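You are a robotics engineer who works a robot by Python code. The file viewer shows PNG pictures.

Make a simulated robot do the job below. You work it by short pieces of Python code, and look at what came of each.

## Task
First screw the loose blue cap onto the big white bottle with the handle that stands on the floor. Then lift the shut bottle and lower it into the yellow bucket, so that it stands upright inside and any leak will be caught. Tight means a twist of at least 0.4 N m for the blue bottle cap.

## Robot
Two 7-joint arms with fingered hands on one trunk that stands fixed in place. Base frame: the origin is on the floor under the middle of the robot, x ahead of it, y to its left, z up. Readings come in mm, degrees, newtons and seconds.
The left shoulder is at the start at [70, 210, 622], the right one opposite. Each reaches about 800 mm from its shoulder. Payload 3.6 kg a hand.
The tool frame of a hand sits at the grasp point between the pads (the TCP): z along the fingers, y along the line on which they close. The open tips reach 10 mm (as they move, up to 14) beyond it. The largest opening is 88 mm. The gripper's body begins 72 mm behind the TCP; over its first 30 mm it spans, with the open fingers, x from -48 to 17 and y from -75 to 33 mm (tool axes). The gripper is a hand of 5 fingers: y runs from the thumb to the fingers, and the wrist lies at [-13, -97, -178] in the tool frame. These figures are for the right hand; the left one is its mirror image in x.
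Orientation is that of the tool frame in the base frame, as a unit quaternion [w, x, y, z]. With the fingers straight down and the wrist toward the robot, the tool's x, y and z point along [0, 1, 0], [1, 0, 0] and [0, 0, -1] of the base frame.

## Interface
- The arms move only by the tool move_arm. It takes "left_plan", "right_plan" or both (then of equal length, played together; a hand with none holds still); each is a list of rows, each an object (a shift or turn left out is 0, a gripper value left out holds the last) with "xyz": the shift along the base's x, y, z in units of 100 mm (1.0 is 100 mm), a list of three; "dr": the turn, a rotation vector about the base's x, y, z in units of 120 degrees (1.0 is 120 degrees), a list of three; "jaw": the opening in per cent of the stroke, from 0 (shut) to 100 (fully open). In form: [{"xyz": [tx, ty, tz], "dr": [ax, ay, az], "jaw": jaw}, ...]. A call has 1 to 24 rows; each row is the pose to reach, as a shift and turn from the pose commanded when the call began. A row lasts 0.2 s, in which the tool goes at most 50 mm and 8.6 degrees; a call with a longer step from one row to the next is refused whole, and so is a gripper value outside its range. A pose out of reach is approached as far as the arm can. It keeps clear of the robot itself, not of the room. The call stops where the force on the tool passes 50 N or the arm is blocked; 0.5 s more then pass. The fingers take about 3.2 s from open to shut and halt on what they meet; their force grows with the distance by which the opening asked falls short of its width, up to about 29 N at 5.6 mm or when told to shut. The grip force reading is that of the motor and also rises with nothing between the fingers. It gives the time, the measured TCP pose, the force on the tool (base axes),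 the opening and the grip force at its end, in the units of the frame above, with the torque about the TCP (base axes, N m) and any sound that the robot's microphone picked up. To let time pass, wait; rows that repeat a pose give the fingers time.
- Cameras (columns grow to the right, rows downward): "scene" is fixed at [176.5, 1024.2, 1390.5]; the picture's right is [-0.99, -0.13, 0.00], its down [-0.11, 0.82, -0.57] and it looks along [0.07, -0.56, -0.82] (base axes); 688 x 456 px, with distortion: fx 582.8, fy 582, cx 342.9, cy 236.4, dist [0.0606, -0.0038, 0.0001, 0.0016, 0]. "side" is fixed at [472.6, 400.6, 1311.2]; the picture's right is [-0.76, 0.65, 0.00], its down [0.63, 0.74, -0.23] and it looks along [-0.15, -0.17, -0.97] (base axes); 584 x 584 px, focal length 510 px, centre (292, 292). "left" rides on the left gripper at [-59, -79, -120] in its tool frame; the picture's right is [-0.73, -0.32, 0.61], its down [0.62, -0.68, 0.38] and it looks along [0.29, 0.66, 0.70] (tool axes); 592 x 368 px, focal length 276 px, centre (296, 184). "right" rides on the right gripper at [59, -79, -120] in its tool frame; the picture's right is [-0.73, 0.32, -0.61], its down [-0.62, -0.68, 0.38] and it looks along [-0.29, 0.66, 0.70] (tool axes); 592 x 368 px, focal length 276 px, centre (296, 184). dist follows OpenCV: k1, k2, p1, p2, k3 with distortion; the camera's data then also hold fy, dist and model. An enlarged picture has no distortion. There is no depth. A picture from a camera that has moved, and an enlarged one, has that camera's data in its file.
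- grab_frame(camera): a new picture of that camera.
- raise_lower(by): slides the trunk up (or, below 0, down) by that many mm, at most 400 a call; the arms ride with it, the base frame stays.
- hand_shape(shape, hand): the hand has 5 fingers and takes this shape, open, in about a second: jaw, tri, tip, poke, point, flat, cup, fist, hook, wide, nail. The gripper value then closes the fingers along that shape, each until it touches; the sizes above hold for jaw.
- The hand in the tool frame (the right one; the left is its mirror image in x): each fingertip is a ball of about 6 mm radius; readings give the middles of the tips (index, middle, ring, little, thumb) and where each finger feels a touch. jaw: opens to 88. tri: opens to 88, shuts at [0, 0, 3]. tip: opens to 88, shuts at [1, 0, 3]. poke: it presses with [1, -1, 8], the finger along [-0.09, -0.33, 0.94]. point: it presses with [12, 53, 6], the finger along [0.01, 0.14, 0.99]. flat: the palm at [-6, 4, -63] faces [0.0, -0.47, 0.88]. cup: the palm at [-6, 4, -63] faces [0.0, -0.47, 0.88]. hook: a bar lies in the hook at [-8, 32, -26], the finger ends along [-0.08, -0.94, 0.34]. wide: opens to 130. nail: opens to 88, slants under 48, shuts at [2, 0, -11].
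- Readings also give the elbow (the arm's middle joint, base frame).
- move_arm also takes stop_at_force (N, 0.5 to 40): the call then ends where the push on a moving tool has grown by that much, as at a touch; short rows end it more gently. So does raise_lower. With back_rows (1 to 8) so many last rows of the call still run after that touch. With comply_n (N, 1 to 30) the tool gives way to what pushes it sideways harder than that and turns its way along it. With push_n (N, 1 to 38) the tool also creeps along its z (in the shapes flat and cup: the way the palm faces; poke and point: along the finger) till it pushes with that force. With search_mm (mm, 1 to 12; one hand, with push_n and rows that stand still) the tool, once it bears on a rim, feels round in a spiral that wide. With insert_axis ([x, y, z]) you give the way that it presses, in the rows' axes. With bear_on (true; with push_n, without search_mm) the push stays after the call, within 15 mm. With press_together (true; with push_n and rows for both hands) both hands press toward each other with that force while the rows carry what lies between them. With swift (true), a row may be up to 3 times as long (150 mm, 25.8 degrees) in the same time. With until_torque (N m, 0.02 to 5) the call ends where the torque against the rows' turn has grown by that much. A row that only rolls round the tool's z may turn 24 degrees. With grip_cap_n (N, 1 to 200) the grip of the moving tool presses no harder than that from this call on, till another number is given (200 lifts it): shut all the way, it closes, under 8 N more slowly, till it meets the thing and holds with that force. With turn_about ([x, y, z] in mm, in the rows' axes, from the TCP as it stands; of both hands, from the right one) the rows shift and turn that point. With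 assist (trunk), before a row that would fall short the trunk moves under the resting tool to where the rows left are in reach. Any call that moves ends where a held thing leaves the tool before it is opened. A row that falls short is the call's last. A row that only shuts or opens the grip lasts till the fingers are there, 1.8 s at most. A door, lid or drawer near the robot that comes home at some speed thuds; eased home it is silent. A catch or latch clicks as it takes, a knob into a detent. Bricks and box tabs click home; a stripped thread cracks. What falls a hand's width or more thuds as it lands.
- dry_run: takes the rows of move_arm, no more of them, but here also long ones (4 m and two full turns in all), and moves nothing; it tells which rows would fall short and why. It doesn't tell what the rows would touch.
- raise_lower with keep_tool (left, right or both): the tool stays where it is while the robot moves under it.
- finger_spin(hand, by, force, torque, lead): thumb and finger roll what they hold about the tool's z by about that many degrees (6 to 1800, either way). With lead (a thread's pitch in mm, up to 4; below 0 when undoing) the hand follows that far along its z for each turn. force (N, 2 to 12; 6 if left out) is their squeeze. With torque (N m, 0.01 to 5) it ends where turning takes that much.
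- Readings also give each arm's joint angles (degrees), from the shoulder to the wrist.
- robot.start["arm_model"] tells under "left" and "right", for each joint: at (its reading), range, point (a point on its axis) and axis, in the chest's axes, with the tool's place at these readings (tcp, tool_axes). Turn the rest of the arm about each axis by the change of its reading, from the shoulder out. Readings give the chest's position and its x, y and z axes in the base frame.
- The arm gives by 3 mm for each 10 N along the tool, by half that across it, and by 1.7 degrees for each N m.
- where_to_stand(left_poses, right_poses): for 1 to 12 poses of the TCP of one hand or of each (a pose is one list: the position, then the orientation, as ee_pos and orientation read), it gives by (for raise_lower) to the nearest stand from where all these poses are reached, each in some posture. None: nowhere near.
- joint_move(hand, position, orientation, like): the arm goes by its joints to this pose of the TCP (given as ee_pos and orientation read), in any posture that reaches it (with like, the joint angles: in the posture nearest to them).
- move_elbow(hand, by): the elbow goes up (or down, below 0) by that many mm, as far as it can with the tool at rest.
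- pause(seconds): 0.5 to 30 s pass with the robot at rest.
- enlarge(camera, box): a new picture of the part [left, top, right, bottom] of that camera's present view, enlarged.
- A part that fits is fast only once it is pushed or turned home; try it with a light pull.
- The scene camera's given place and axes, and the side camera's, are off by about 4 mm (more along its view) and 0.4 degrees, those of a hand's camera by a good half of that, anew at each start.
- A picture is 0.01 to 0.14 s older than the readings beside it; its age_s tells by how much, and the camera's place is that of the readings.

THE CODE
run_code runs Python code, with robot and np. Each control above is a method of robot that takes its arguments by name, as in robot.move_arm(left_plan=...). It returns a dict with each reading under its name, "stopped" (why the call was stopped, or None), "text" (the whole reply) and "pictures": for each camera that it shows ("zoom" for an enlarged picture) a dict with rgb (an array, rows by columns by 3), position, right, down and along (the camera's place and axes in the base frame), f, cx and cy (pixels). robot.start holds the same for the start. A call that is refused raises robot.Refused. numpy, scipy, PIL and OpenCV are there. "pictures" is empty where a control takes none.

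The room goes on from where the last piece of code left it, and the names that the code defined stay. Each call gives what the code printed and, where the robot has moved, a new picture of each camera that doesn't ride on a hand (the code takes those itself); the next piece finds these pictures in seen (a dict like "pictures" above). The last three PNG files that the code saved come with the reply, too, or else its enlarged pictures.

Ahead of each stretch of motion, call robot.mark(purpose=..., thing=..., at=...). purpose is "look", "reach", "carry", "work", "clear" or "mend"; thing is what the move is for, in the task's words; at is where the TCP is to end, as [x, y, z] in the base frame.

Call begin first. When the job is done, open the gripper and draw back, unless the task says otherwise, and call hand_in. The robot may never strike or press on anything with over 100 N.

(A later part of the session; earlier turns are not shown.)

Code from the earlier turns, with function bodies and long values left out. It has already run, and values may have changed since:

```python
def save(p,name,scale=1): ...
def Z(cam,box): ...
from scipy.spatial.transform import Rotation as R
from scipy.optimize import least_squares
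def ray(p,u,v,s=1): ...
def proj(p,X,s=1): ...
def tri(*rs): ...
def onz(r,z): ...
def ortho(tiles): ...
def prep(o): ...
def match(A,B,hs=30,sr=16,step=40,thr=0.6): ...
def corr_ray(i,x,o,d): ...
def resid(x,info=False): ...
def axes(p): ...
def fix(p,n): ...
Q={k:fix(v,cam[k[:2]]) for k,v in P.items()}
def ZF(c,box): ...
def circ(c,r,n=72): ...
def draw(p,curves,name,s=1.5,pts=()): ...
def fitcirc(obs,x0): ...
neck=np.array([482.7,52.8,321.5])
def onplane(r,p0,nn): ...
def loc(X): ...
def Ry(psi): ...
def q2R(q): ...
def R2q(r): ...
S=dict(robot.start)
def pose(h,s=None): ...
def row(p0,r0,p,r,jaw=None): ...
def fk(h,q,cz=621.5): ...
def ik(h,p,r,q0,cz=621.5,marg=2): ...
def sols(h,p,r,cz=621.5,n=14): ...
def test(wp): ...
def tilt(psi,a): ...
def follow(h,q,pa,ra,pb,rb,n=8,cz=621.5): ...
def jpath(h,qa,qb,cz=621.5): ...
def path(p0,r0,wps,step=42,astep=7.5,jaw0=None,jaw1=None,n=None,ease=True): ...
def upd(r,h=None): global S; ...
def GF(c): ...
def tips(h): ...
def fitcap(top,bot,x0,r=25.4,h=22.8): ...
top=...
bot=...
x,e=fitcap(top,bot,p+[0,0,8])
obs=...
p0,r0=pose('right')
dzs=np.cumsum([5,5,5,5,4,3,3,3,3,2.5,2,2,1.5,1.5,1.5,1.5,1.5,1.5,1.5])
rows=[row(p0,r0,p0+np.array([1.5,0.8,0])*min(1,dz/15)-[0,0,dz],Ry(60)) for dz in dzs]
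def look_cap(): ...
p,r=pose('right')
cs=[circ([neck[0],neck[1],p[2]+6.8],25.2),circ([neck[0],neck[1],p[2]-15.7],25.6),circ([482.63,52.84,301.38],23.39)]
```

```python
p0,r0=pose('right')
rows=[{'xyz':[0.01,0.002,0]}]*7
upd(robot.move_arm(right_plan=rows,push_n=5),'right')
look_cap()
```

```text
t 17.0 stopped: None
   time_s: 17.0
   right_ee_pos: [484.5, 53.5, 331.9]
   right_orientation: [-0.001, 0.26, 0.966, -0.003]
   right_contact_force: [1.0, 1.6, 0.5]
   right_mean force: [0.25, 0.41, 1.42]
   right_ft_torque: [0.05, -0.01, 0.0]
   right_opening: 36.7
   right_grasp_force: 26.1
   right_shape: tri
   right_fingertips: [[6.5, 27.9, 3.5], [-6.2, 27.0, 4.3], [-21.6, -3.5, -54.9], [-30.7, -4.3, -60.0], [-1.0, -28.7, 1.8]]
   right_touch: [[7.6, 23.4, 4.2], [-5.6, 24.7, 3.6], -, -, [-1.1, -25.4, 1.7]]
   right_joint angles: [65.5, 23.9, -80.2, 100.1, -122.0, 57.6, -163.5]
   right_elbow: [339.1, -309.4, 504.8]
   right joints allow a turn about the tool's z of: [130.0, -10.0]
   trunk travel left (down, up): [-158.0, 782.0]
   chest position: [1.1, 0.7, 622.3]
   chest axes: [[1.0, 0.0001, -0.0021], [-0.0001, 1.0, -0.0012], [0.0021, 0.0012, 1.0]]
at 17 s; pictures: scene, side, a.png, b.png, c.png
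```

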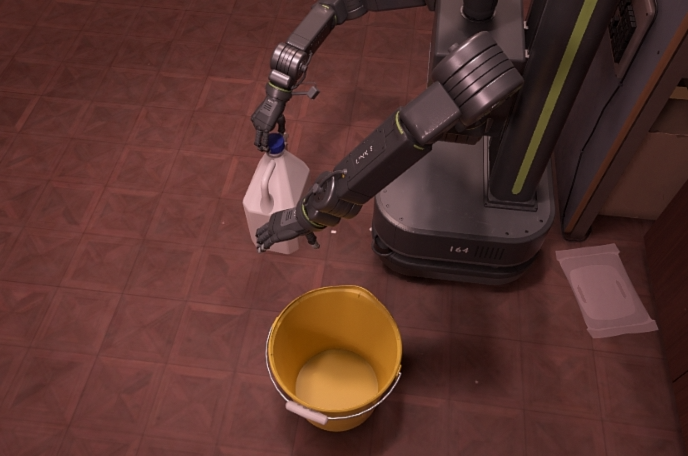

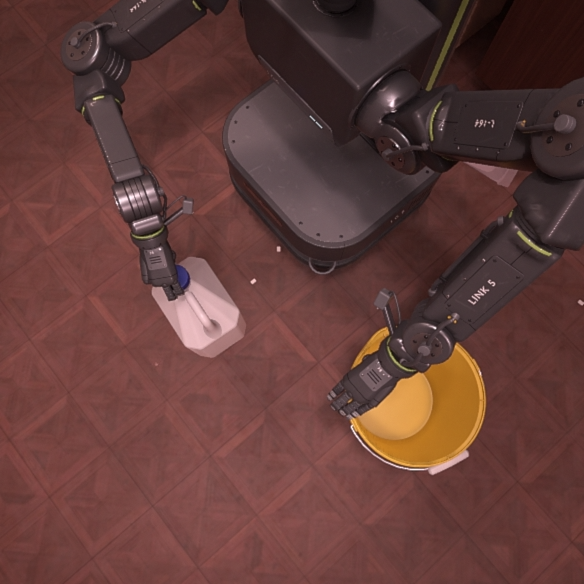

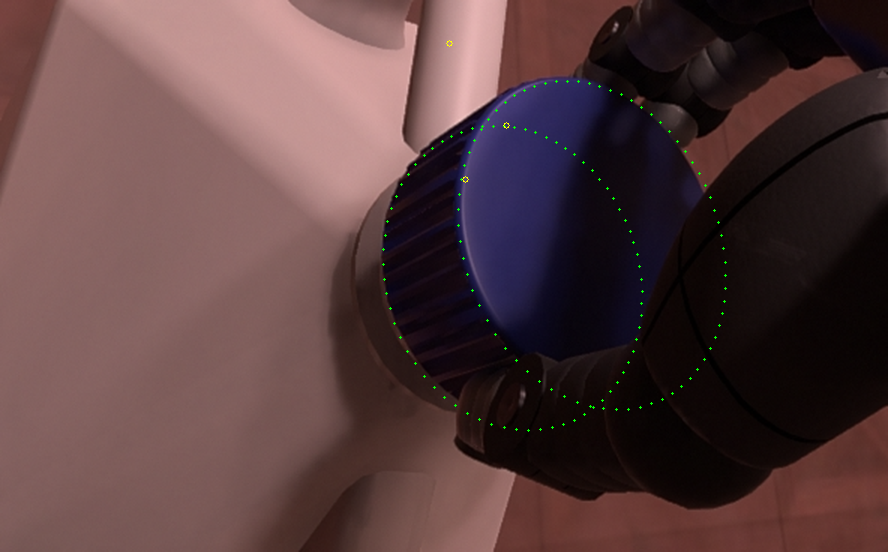

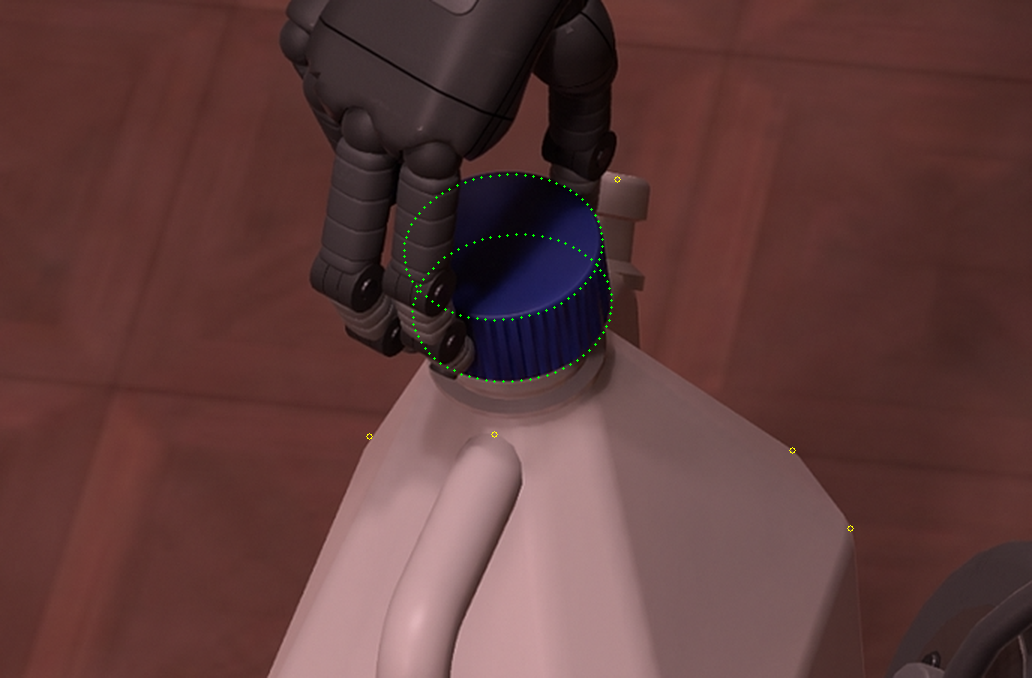

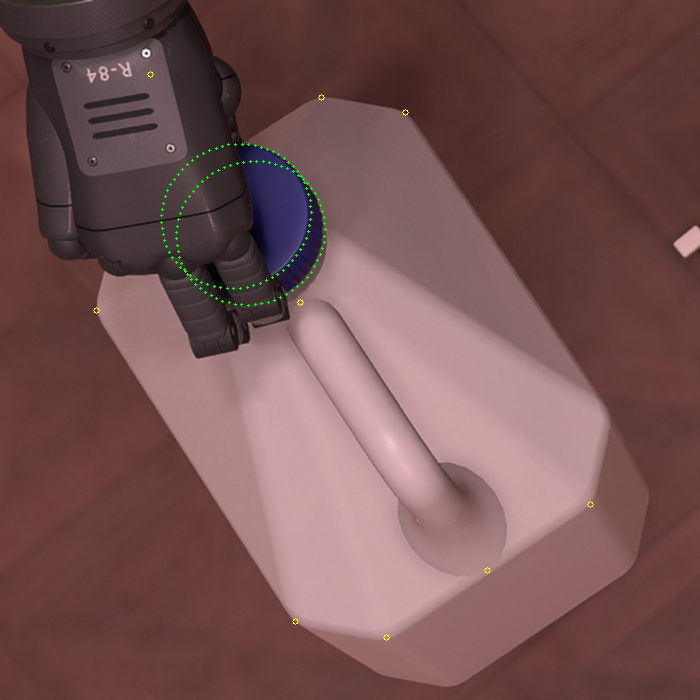

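```python
rows=[{'xyz':[0,0,0]}]*7
upd(robot.move_arm(right_plan=rows,push_n=6),'right')
look_cap()
```

```text
t 18.9 stopped: None
   time_s: 18.9
   right_ee_pos: [484.1, 53.7, 320.9]
   right_orientation: [-0.001, 0.26, 0.966, -0.002]
   right_contact_force: [1.4, 0.6, 7.2]
   right_mean force: [0.83, 0.74, 2.66]
   right_ft_torque: [0.06, -0.01, -0.02]
   right_opening: 35.5
   right_grasp_force: 28.8
   right_shape: tri
   right_fingertips: [[7.9, 26.6, 3.1], [-7.7, 26.5, 3.7], [-21.6, -3.5, -54.9], [-30.7, -4.3, -60.0], [0.3, -29.4, 2.0]]
   right_touch: [[7.8, 23.8, 3.0], [-7.6, 23.3, 3.0], -, -, [0.6, -26.2, 2.0]]
   right_joint angles: [64.6, 23.7, -80.8, 99.2, -122.7, 56.5, -163.8]
   right_elbow: [336.5, -307.1, 502.5]
   right joints allow a turn about the tool's z of: [130.0, -10.0]
   trunk travel left (down, up): [-158.0, 782.0]
   chest position: [0.7, 0.5, 622.4]
   chest axes: [[1.0, 0.0, -0.0013], [0.0, 1.0, -0.001], [0.0013, 0.001, 1.0]]
at 19 s; pictures: scene, side, a.png, b.png, c.png
```

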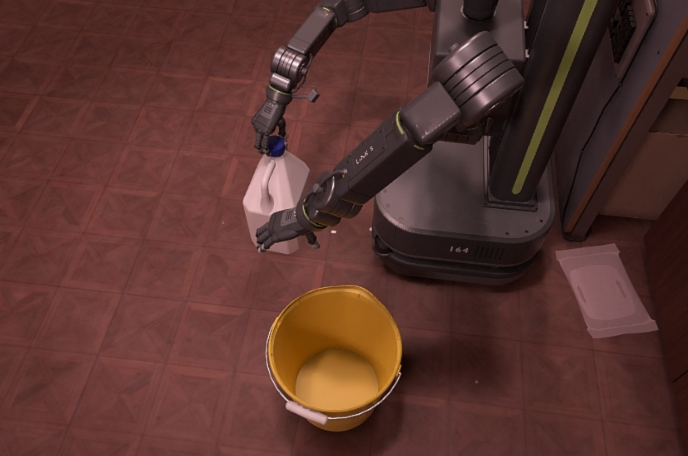

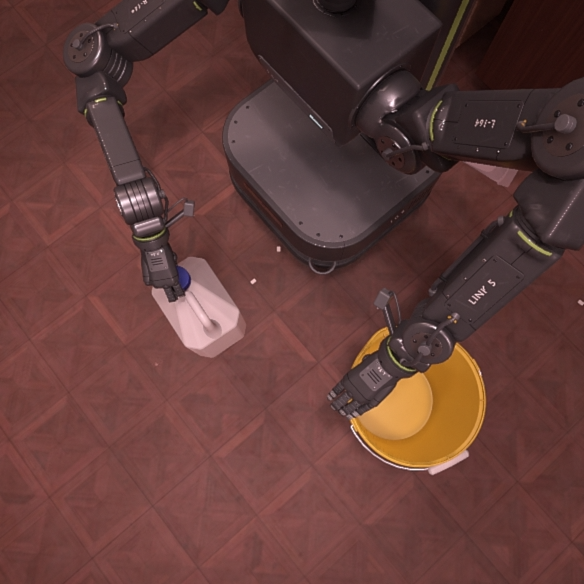

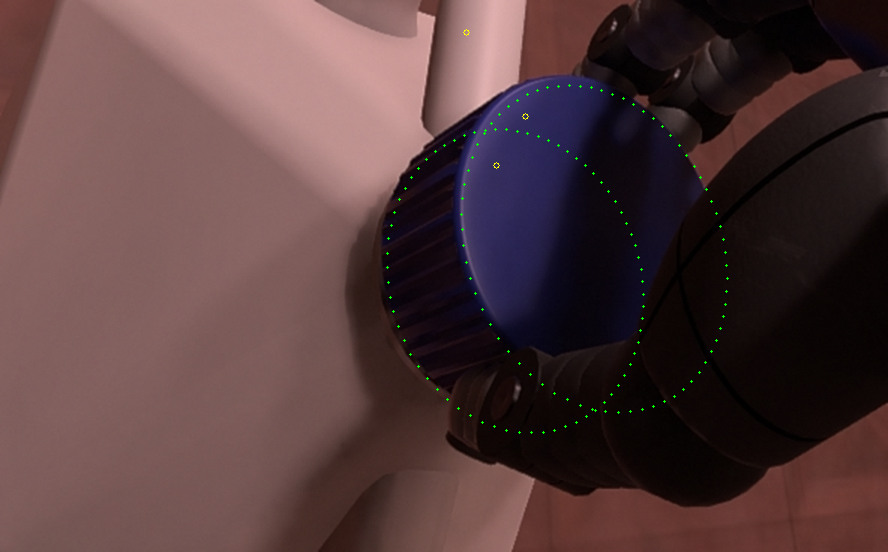

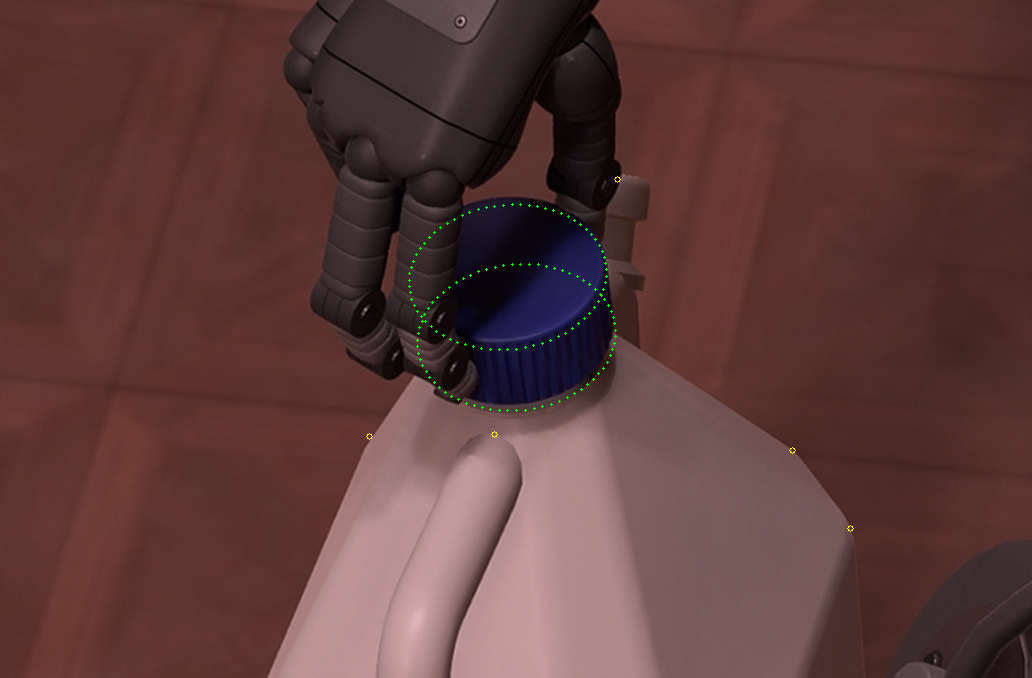

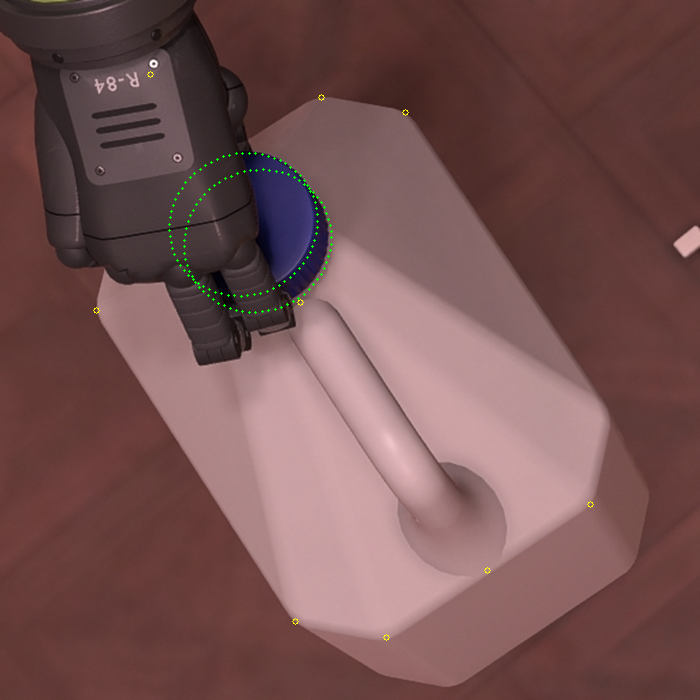

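```python
def yaw(h):
    y=pose(h)[1].apply([0,1,0]);return np.degrees(np.arctan2(y[1],y[0]))
robot.mark(purpose='work',thing='blue cap',at=[482.7,52.8,319])
p0,r0=pose('right')
ta=[float(neck[0]-p0[0]),float(neck[1]-p0[1]),0]
rows=[{'dr':[0,0,-a/120]} for a in np.arange(8,121,8)]
d=robot.dry_run(right_plan=rows)['text'];print(d)
if d.startswith('every'):
    upd(robot.move_arm(right_plan=rows,push_n=5,until_torque=0.5,turn_about=ta),'right')
    print(yaw('right'),pose('right')[1].apply([0,0,1]))
    look_cap()
```

```text
every row is in reach
right fingertips at the last pose, as now bent (base frame): [[504.0, 34.0, 317.0], [490.0, 27.0, 317.0], [464.0, 46.0, 375.0], [455.0, 42.0, 380.0], [470.0, 79.0, 318.0]]
t 22.6 stopped: None
   time_s: 22.6
   right_ee_pos: [481.4, 51.3, 321.7]
   right_orientation: [-0.003, 0.966, 0.259, -0.001]
   right_contact_force: [-1.8, 2.6, 3.8]
   right_ft_torque: [-0.03, -0.03, 0.09]
   right_opening: 34.3
   right_grasp_force: 29.1
   right_shape: tri
   right_fingertips: [[6.7, 26.5, 3.0], [-6.6, 25.3, 3.4], [-21.6, -3.5, -54.9], [-30.7, -4.3, -60.0], [1.6, -30.1, 2.3]]
   right_touch: [[8.1, 22.4, 3.0], [-5.8, 21.8, 2.9], -, -, [1.4, -26.5, 2.0]]
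   right_joint angles: [103.4, -16.7, -130.7, 77.6, -85.4, 81.8, -30.7]
   right_elbow: [352.8, -100.6, 672.1]
   right joints allow a turn about the tool's z of: [10.0, -140.0]
   trunk travel left (down, up): [-158.0, 782.0]
   chest position: [1.4, 1.8, 622.2]
   chest axes: [[1.0, 0.0, -0.0016], [0.0, 1.0, -0.002], [0.0016, 0.002, 1.0]]
-59.982240988652684 [-0.    0.01 -1.  ]
at 23 s; pictures: scene, side, a.png, b.png, c.png
```

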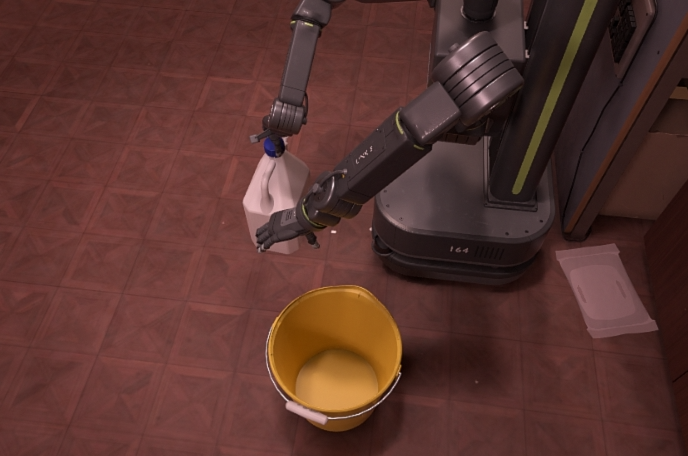

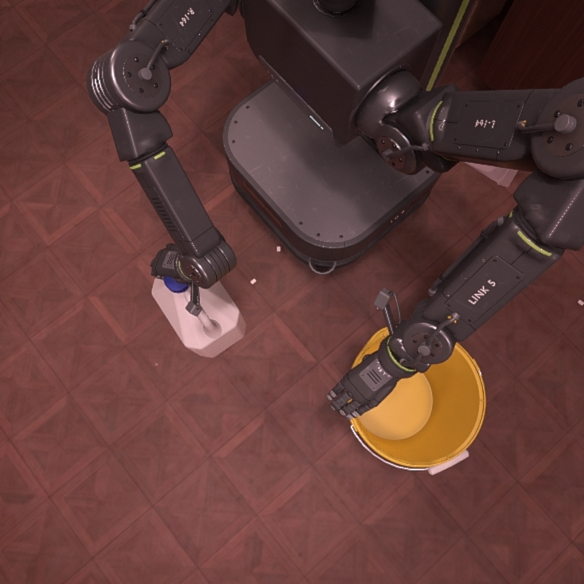

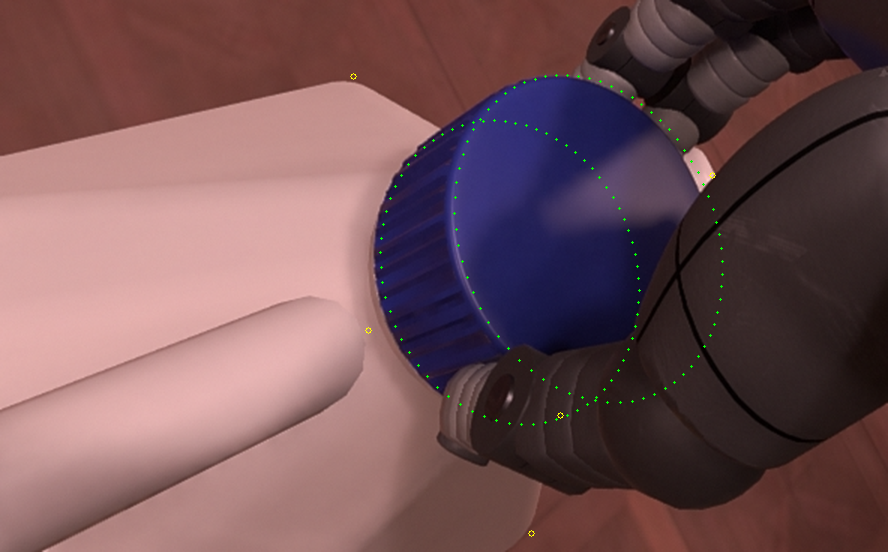

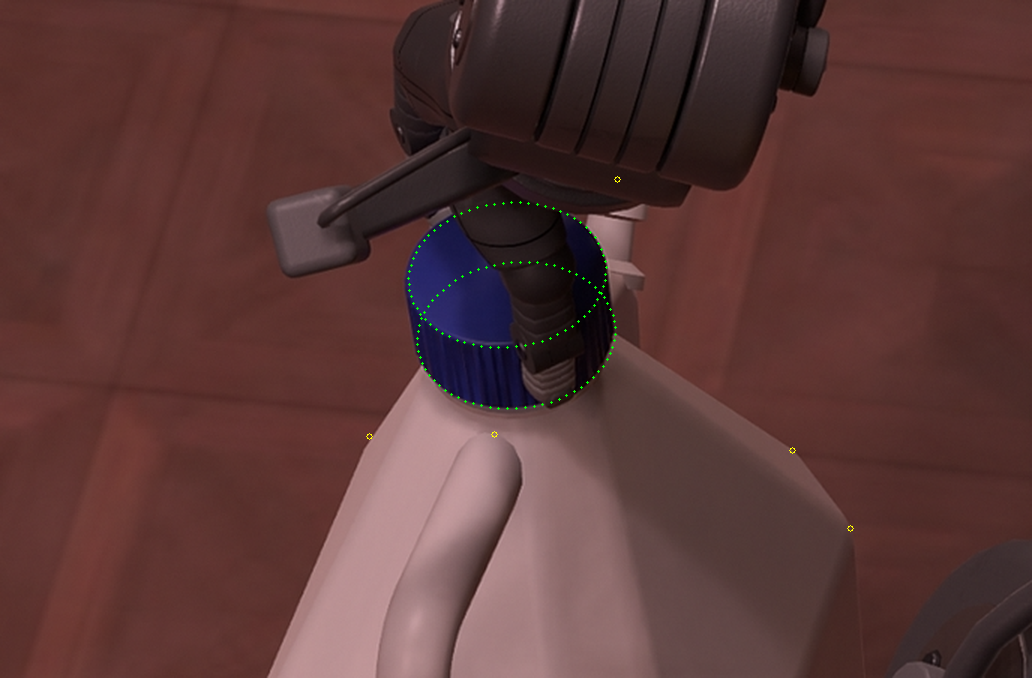

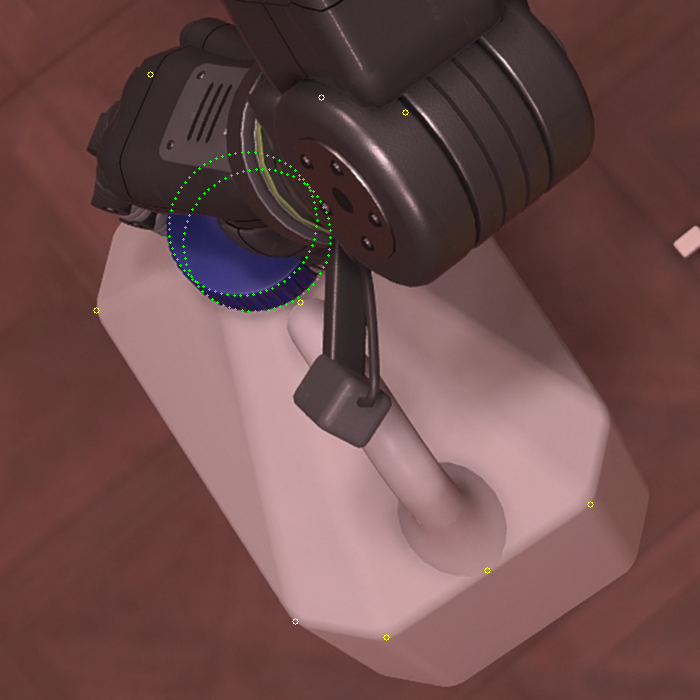

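```python
def regrip(to=60,z=320.5):
    p0,r0=pose('right');y0=yaw('right');A=to-y0
    tgt=np.array([neck[0],neck[1],z])-Ry(to).apply([0.7,-1.2,0])
    sh=(tgt-p0)/100
    n=int(np.ceil((A-16)/14))
    rows=[{'jaw':72},{'xyz':list(map(float,sh*.5)),'dr':[0,0,8/120]}]
    rows+=[{'xyz':list(map(float,sh*.5)),'dr':[0,0,float(a)/120]} for a in np.linspace(8,A-8,n+1)[1:]]
    rows+=[{'xyz':list(map(float,sh)),'dr':[0,0,float(A)/120]}]
    d=robot.dry_run(right_plan=rows)['text'];print(d)
    assert d.startswith('every')
    r=upd(robot.move_arm(right_plan=rows),'right')
    assert r['stopped'] is None
    e=tgt-pose('right')[0];print('err',e,yaw('right'))
    assert np.linalg.norm(e[:2])<3.5
    upd(robot.move_arm(right_plan=[{'jaw':0}]),'right')
regrip()
look_cap()
```

```text
every row is in reach
right fingertips at the last pose, as now bent (base frame): [[492.0, 79.0, 316.0], [504.0, 72.0, 316.0], [502.0, 40.0, 374.0], [510.0, 35.0, 379.0], [469.0, 28.0, 317.0]]
t 27.1 stopped: None
   time_s: 27.1
   right_ee_pos: [486.2, 54.2, 318.5]
   right_orientation: [0.0, 0.262, 0.965, -0.003]
   right_contact_force: [-0.4, -0.9, -0.1]
   right_ft_torque: [-0.03, -0.01, -0.02]
   right_opening: 63.6
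   right_grasp_force: 0.0
   right_shape: tri
   right_fingertips: [[7.0, 37.7, 3.4], [-9.0, 38.2, 4.5], [-20.6, -5.7, -47.1], [-30.5, -7.6, -52.0], [0.6, -38.8, 1.2]]
   right_joint angles: [103.6, 12.5, -130.8, 98.9, -115.1, 19.2, -131.7]
   right_elbow: [370.0, -254.5, 677.6]
   right joints allow a turn about the tool's z of: [130.0, 0.0]
   trunk travel left (down, up): [-158.0, 782.0]
   chest position: [1.7, 1.3, 622.1]
   chest axes: [[1.0, 0.0, -0.0022], [0.0, 1.0, -0.0012], [0.0022, 0.0012, 1.0]]
err [-2.29 -0.71  2.  ] 59.62016484042325
t 29.0 stopped: None
   time_s: 29.0
   right_ee_pos: [486.3, 54.3, 318.4]
   right_orientation: [-0.001, 0.263, 0.965, -0.003]
   right_contact_force: [0.2, -0.5, 0.6]
   right_mean force: [0.35, -0.14, -0.02]
   right_ft_torque: [0.0, 0.0, 0.02]
   right_opening: 35.6
   right_grasp_force: 20.1
   right_shape: tri
   right_fingertips: [[8.2, 25.7, 2.7], [-7.0, 24.5, 3.5], [-21.4, -6.6, -51.5], [-30.3, -7.1, -57.5], [0.2, -30.4, 2.8]]
   right_touch: [[7.1, 23.0, 3.8], [-7.4, 22.0, 2.3], -, -, [0.0, -26.0, 2.3]]
   right_joint angles: [103.7, 12.5, -130.8, 98.8, -114.9, 19.2, -131.7]
   right_elbow: [370.0, -254.5, 677.6]
   right joints allow a turn about the tool's z of: [130.0, 0.0]
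   trunk travel left (down, up): [-158.0, 782.0]
   chest position: [1.8, 1.3, 622.1]
   chest axes: [[1.0, -0.0001, -0.0023], [0.0001, 1.0, -0.0012], [0.0023, 0.0012, 1.0]]
at 29 s; pictures: scene, side, a.png, b.png, c.png
```

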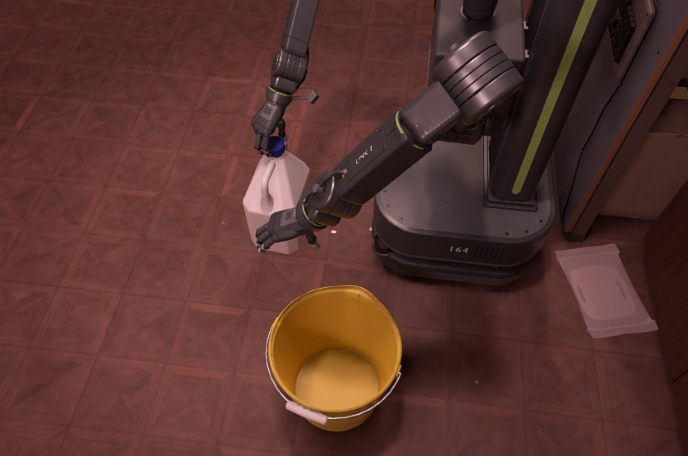

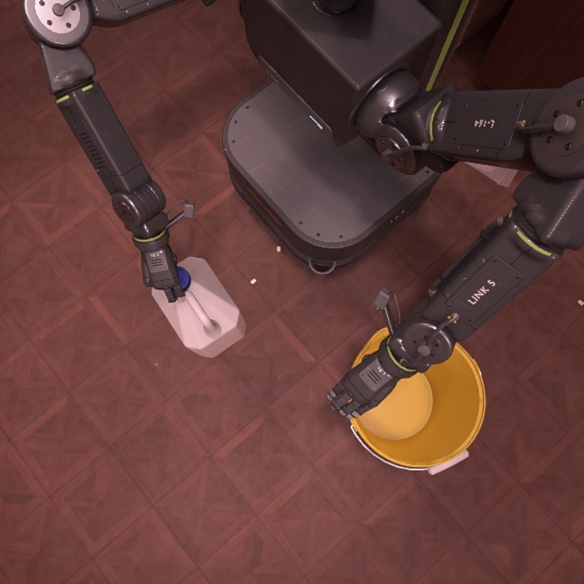

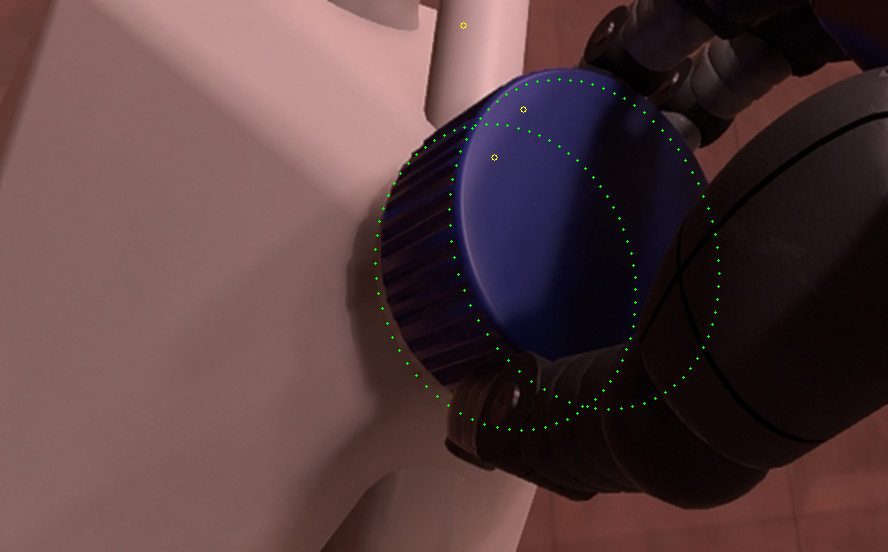

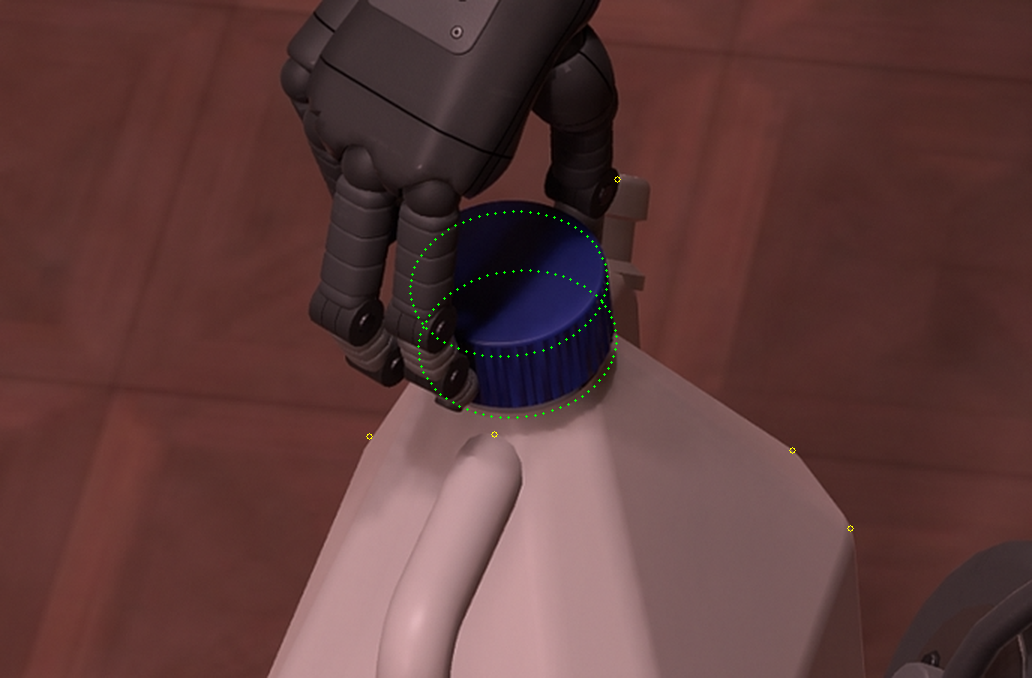

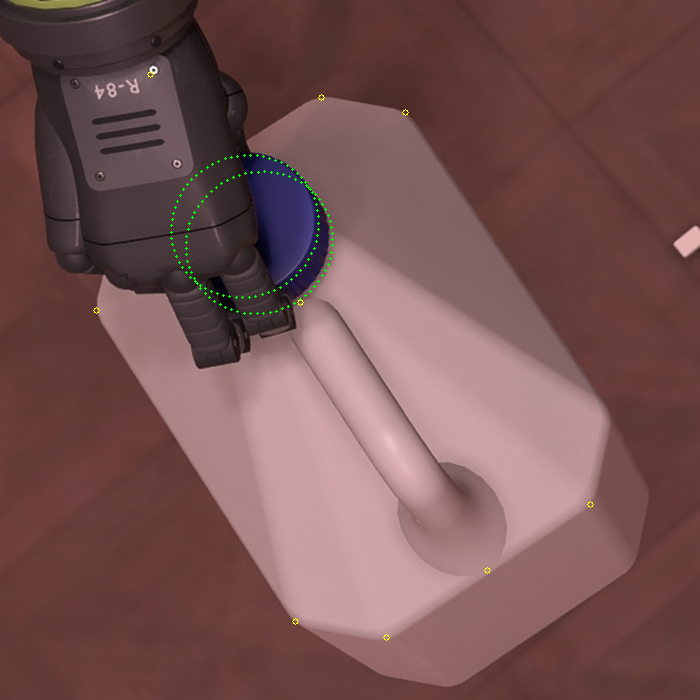

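```python
rows=[{'dr':[0,0,-a/120]} for a in np.arange(8,121,8)]
d=robot.dry_run(right_plan=rows)['text'];print(d)
if d.startswith('every'):
    upd(robot.move_arm(right_plan=rows,push_n=5,until_torque=0.5,turn_about=[-2.6,-1.7,0]),'right')
    print(yaw('right'),pose('right')[1].apply([0,0,1]))
    look_cap()
```

```text
every row is in reach
right fingertips at the last pose, as now bent (base frame): [[505.0, 35.0, 316.0], [491.0, 28.0, 316.0], [464.0, 49.0, 371.0], [456.0, 45.0, 376.0], [470.0, 79.0, 316.0]]
t 32.7 stopped: None
   time_s: 32.7
   right_ee_pos: [482.9, 49.6, 317.1]
   right_orientation: [-0.004, 0.965, 0.261, -0.002]
   right_contact_force: [-2.8, 4.6, 4.4]
   right_ft_torque: [0.1, 0.03, 0.03]
   right_opening: 32.8
   right_grasp_force: 29.2
   right_shape: tri
   right_fingertips: [[7.3, 24.4, 2.3], [-7.5, 23.3, 3.0], [-20.5, -3.9, -54.8], [-30.7, -4.7, -58.8], [-0.7, -30.5, 2.0]]
   right_touch: [[6.5, 21.4, 3.4], [-7.5, 20.3, 3.4], -, -, [0.3, -27.3, 2.0]]
   right_joint angles: [102.5, -16.3, -130.6, 77.4, -86.3, 81.7, -30.9]
   right_elbow: [354.4, -102.0, 666.0]
   right joints allow a turn about the tool's z of: [10.0, -140.0]
   trunk travel left (down, up): [-158.0, 782.0]
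   chest position: [1.3, 1.8, 622.1]
   chest axes: [[1.0, 0.0001, -0.0015], [-0.0001, 1.0, -0.0021], [0.0015, 0.0021, 1.0]]
-59.73149544282779 [-0.01  0.01 -1.  ]
at 33 s; pictures: scene, side, a.png, b.png, c.png
```

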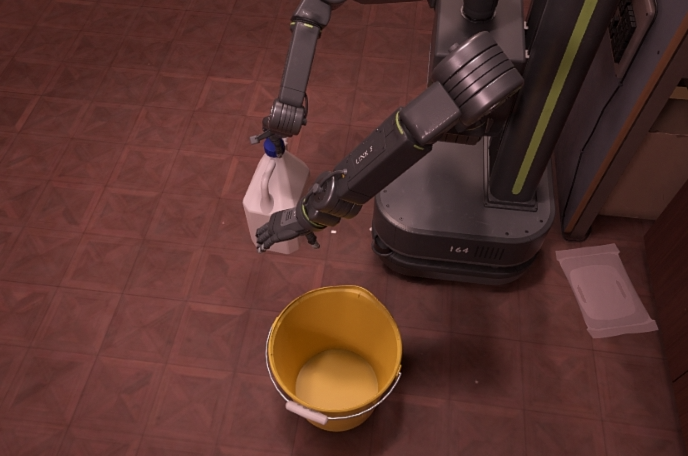

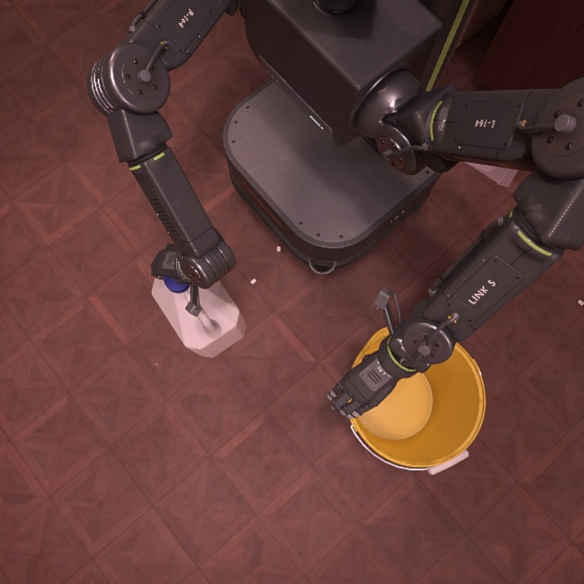

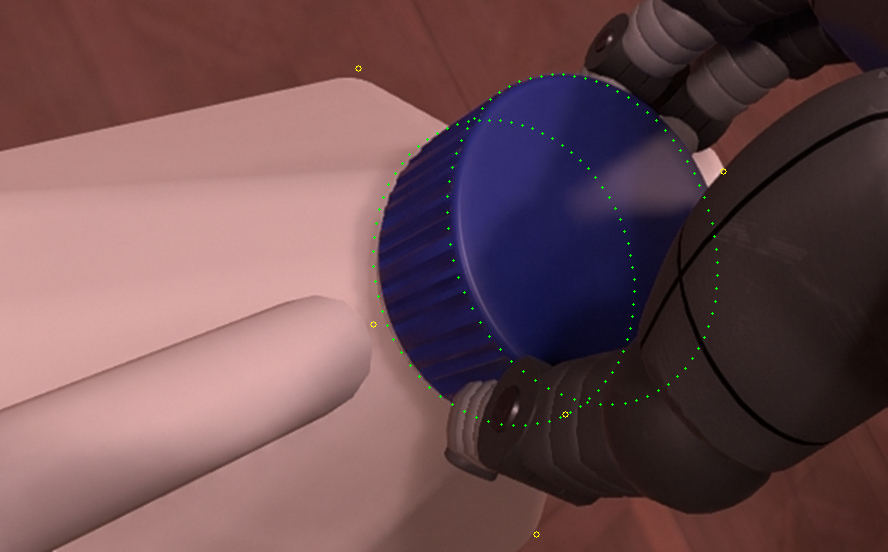

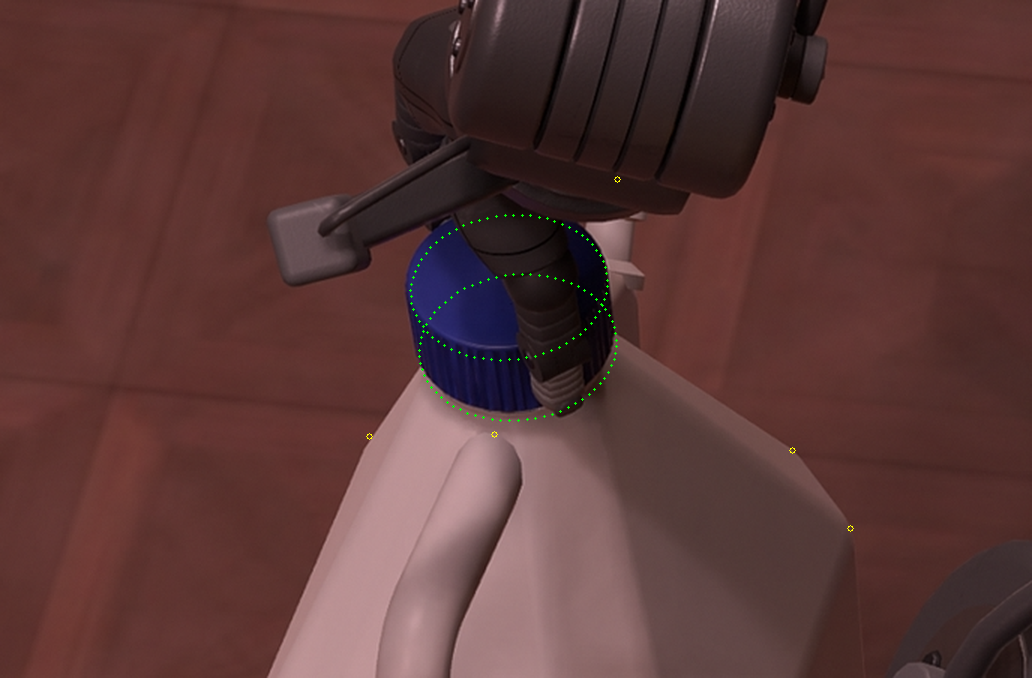

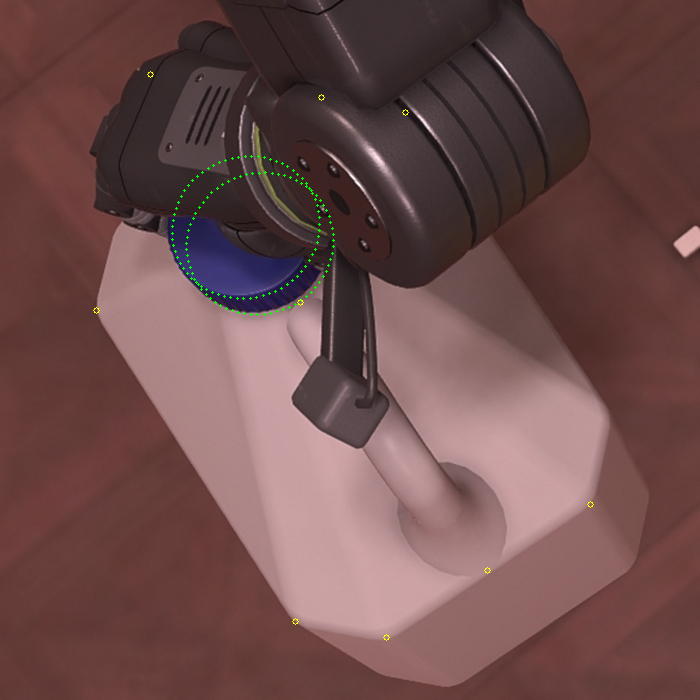

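```python
def regrip(to=60,z=320,bias=(-2.3,-0.5,2.0)):
    p0,r0=pose('right');y0=yaw('right');A=to-y0
    tgt=np.array([neck[0],neck[1],z])-Ry(to).apply([0.7,-1.2,0])
    sh=(tgt+bias-p0)/100
    n=int(np.ceil((A-16)/14))
    rows=[{'jaw':72},{'xyz':list(map(float,sh*.5)),'dr':[0,0,8/120]}]
    rows+=[{'xyz':list(map(float,sh*.5)),'dr':[0,0,float(a)/120]} for a in np.linspace(8,A-8,n+1)[1:]]
    rows+=[{'xyz':list(map(float,sh)),'dr':[0,0,float(A)/120]}]
    d=robot.dry_run(right_plan=rows)['text'];print(d)
    assert d.startswith('every')
    r=upd(robot.move_arm(right_plan=rows+[dict(rows[-1],jaw=0)]),'right')
    assert r['stopped'] is None
    e=tgt-pose('right')[0];print('err',e,yaw('right'))
    assert np.linalg.norm(e[:2])<3.5
regrip()
p0,r0=pose('right')
ft=np.array(S['right_fingertips']);mid=((ft[0]+ft[1])/2+[0,1,0]+ft[4])/2
ta=(r0.apply(mid)+(neck-p0))/2;ta=[float(ta[0]),float(ta[1]),0];print(ta)
rows=[{'dr':[0,0,-a/120]} for a in np.arange(5,121,5)]
d=robot.dry_run(right_plan=rows)['text'];print(d)
if d.startswith('every'):
    upd(robot.move_arm(right_plan=rows,push_n=9,until_torque=0.5,turn_about=ta),'right')
    print(yaw('right'),pose('right')[1].apply([0,0,1]))
    look_cap()
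```

```text
every row is in reach
right fingertips at the last pose, as now bent (base frame): [[488.0, 78.0, 317.0], [500.0, 68.0, 317.0], [497.0, 39.0, 375.0], [506.0, 33.0, 379.0], [467.0, 25.0, 318.0]]
t 38.8 stopped: None
   time_s: 38.8
   right_ee_pos: [482.4, 53.4, 319.3]
   right_orientation: [-0.001, 0.263, 0.965, -0.002]
   right_contact_force: [-0.6, 1.3, -0.6]
   right_ft_torque: [-0.02, 0.02, -0.02]
   right_opening: 37.1
   right_grasp_force: 21.4
   right_shape: tri
   right_fingertips: [[7.5, 29.3, 3.2], [-8.3, 28.4, 2.3], [-21.2, -6.0, -51.9], [-30.0, -6.9, -56.9], [1.3, -27.0, 2.5]]
   right_touch: [[7.0, 26.3, 3.1], [-6.9, 25.9, 3.2], -, -, [0.6, -23.6, 2.9]]
   right_joint angles: [104.0, 13.0, -130.9, 100.0, -116.9, 19.4, -129.7]
   right_elbow: [367.3, -258.1, 679.4]
   right joints allow a turn about the tool's z of: [130.0, 0.0]
   trunk travel left (down, up): [-158.0, 782.0]
   chest position: [1.7, 1.3, 622.0]
   chest axes: [[1.0, 0.0, -0.0022], [0.0, 1.0, -0.0013], [0.0022, 0.0013, 1.0]]
err [1.51 0.09 0.7 ] 59.50996955849444
[0.3137125536910833, 0.4237567585533367, 0]
every row is in reach
right fingertips at the last pose, as now bent (base frame): [[503.0, 31.0, 317.0], [489.0, 23.0, 317.0], [460.0, 47.0, 372.0], [452.0, 44.0, 377.0], [469.0, 77.0, 317.0]]
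t 44.2 stopped: None
   time_s: 44.2
   right_ee_pos: [481.2, 54.0, 316.7]
   right_orientation: [-0.003, 0.966, 0.258, 0.0]
   right_contact_force: [-0.2, 2.9, 9.7]
   right_ft_torque: [0.05, 0.03, 0.05]
   right_opening: 35.7
   right_grasp_force: 29.0
   right_shape: tri
   right_fingertips: [[8.0, 27.3, 3.0], [-6.0, 28.6, 3.2], [-20.6, -3.6, -55.6], [-30.6, -5.5, -58.0], [1.3, -26.9, 2.3]]
   right_touch: [[7.7, 25.7, 3.2], [-6.1, 25.2, 3.3], -, -, [0.3, -24.5, 2.1]]
   right_joint angles: [102.4, -17.0, -130.5, 76.7, -86.0, 82.1, -30.7]
   right_elbow: [354.6, -101.5, 667.7]
   right joints allow a turn about the tool's z of: [10.0, -140.0]
   trunk travel left (down, up): [-158.0, 782.0]
   chest position: [1.1, 1.7, 622.0]
   chest axes: [[1.0, 0.0, -0.0011], [0.0, 1.0, -0.0019], [0.0011, 0.0019, 1.0]]
-60.09261331278841 [-0.    0.01 -1.  ]
at 44 s; pictures: scene, side, a.png, b.png, c.png
```

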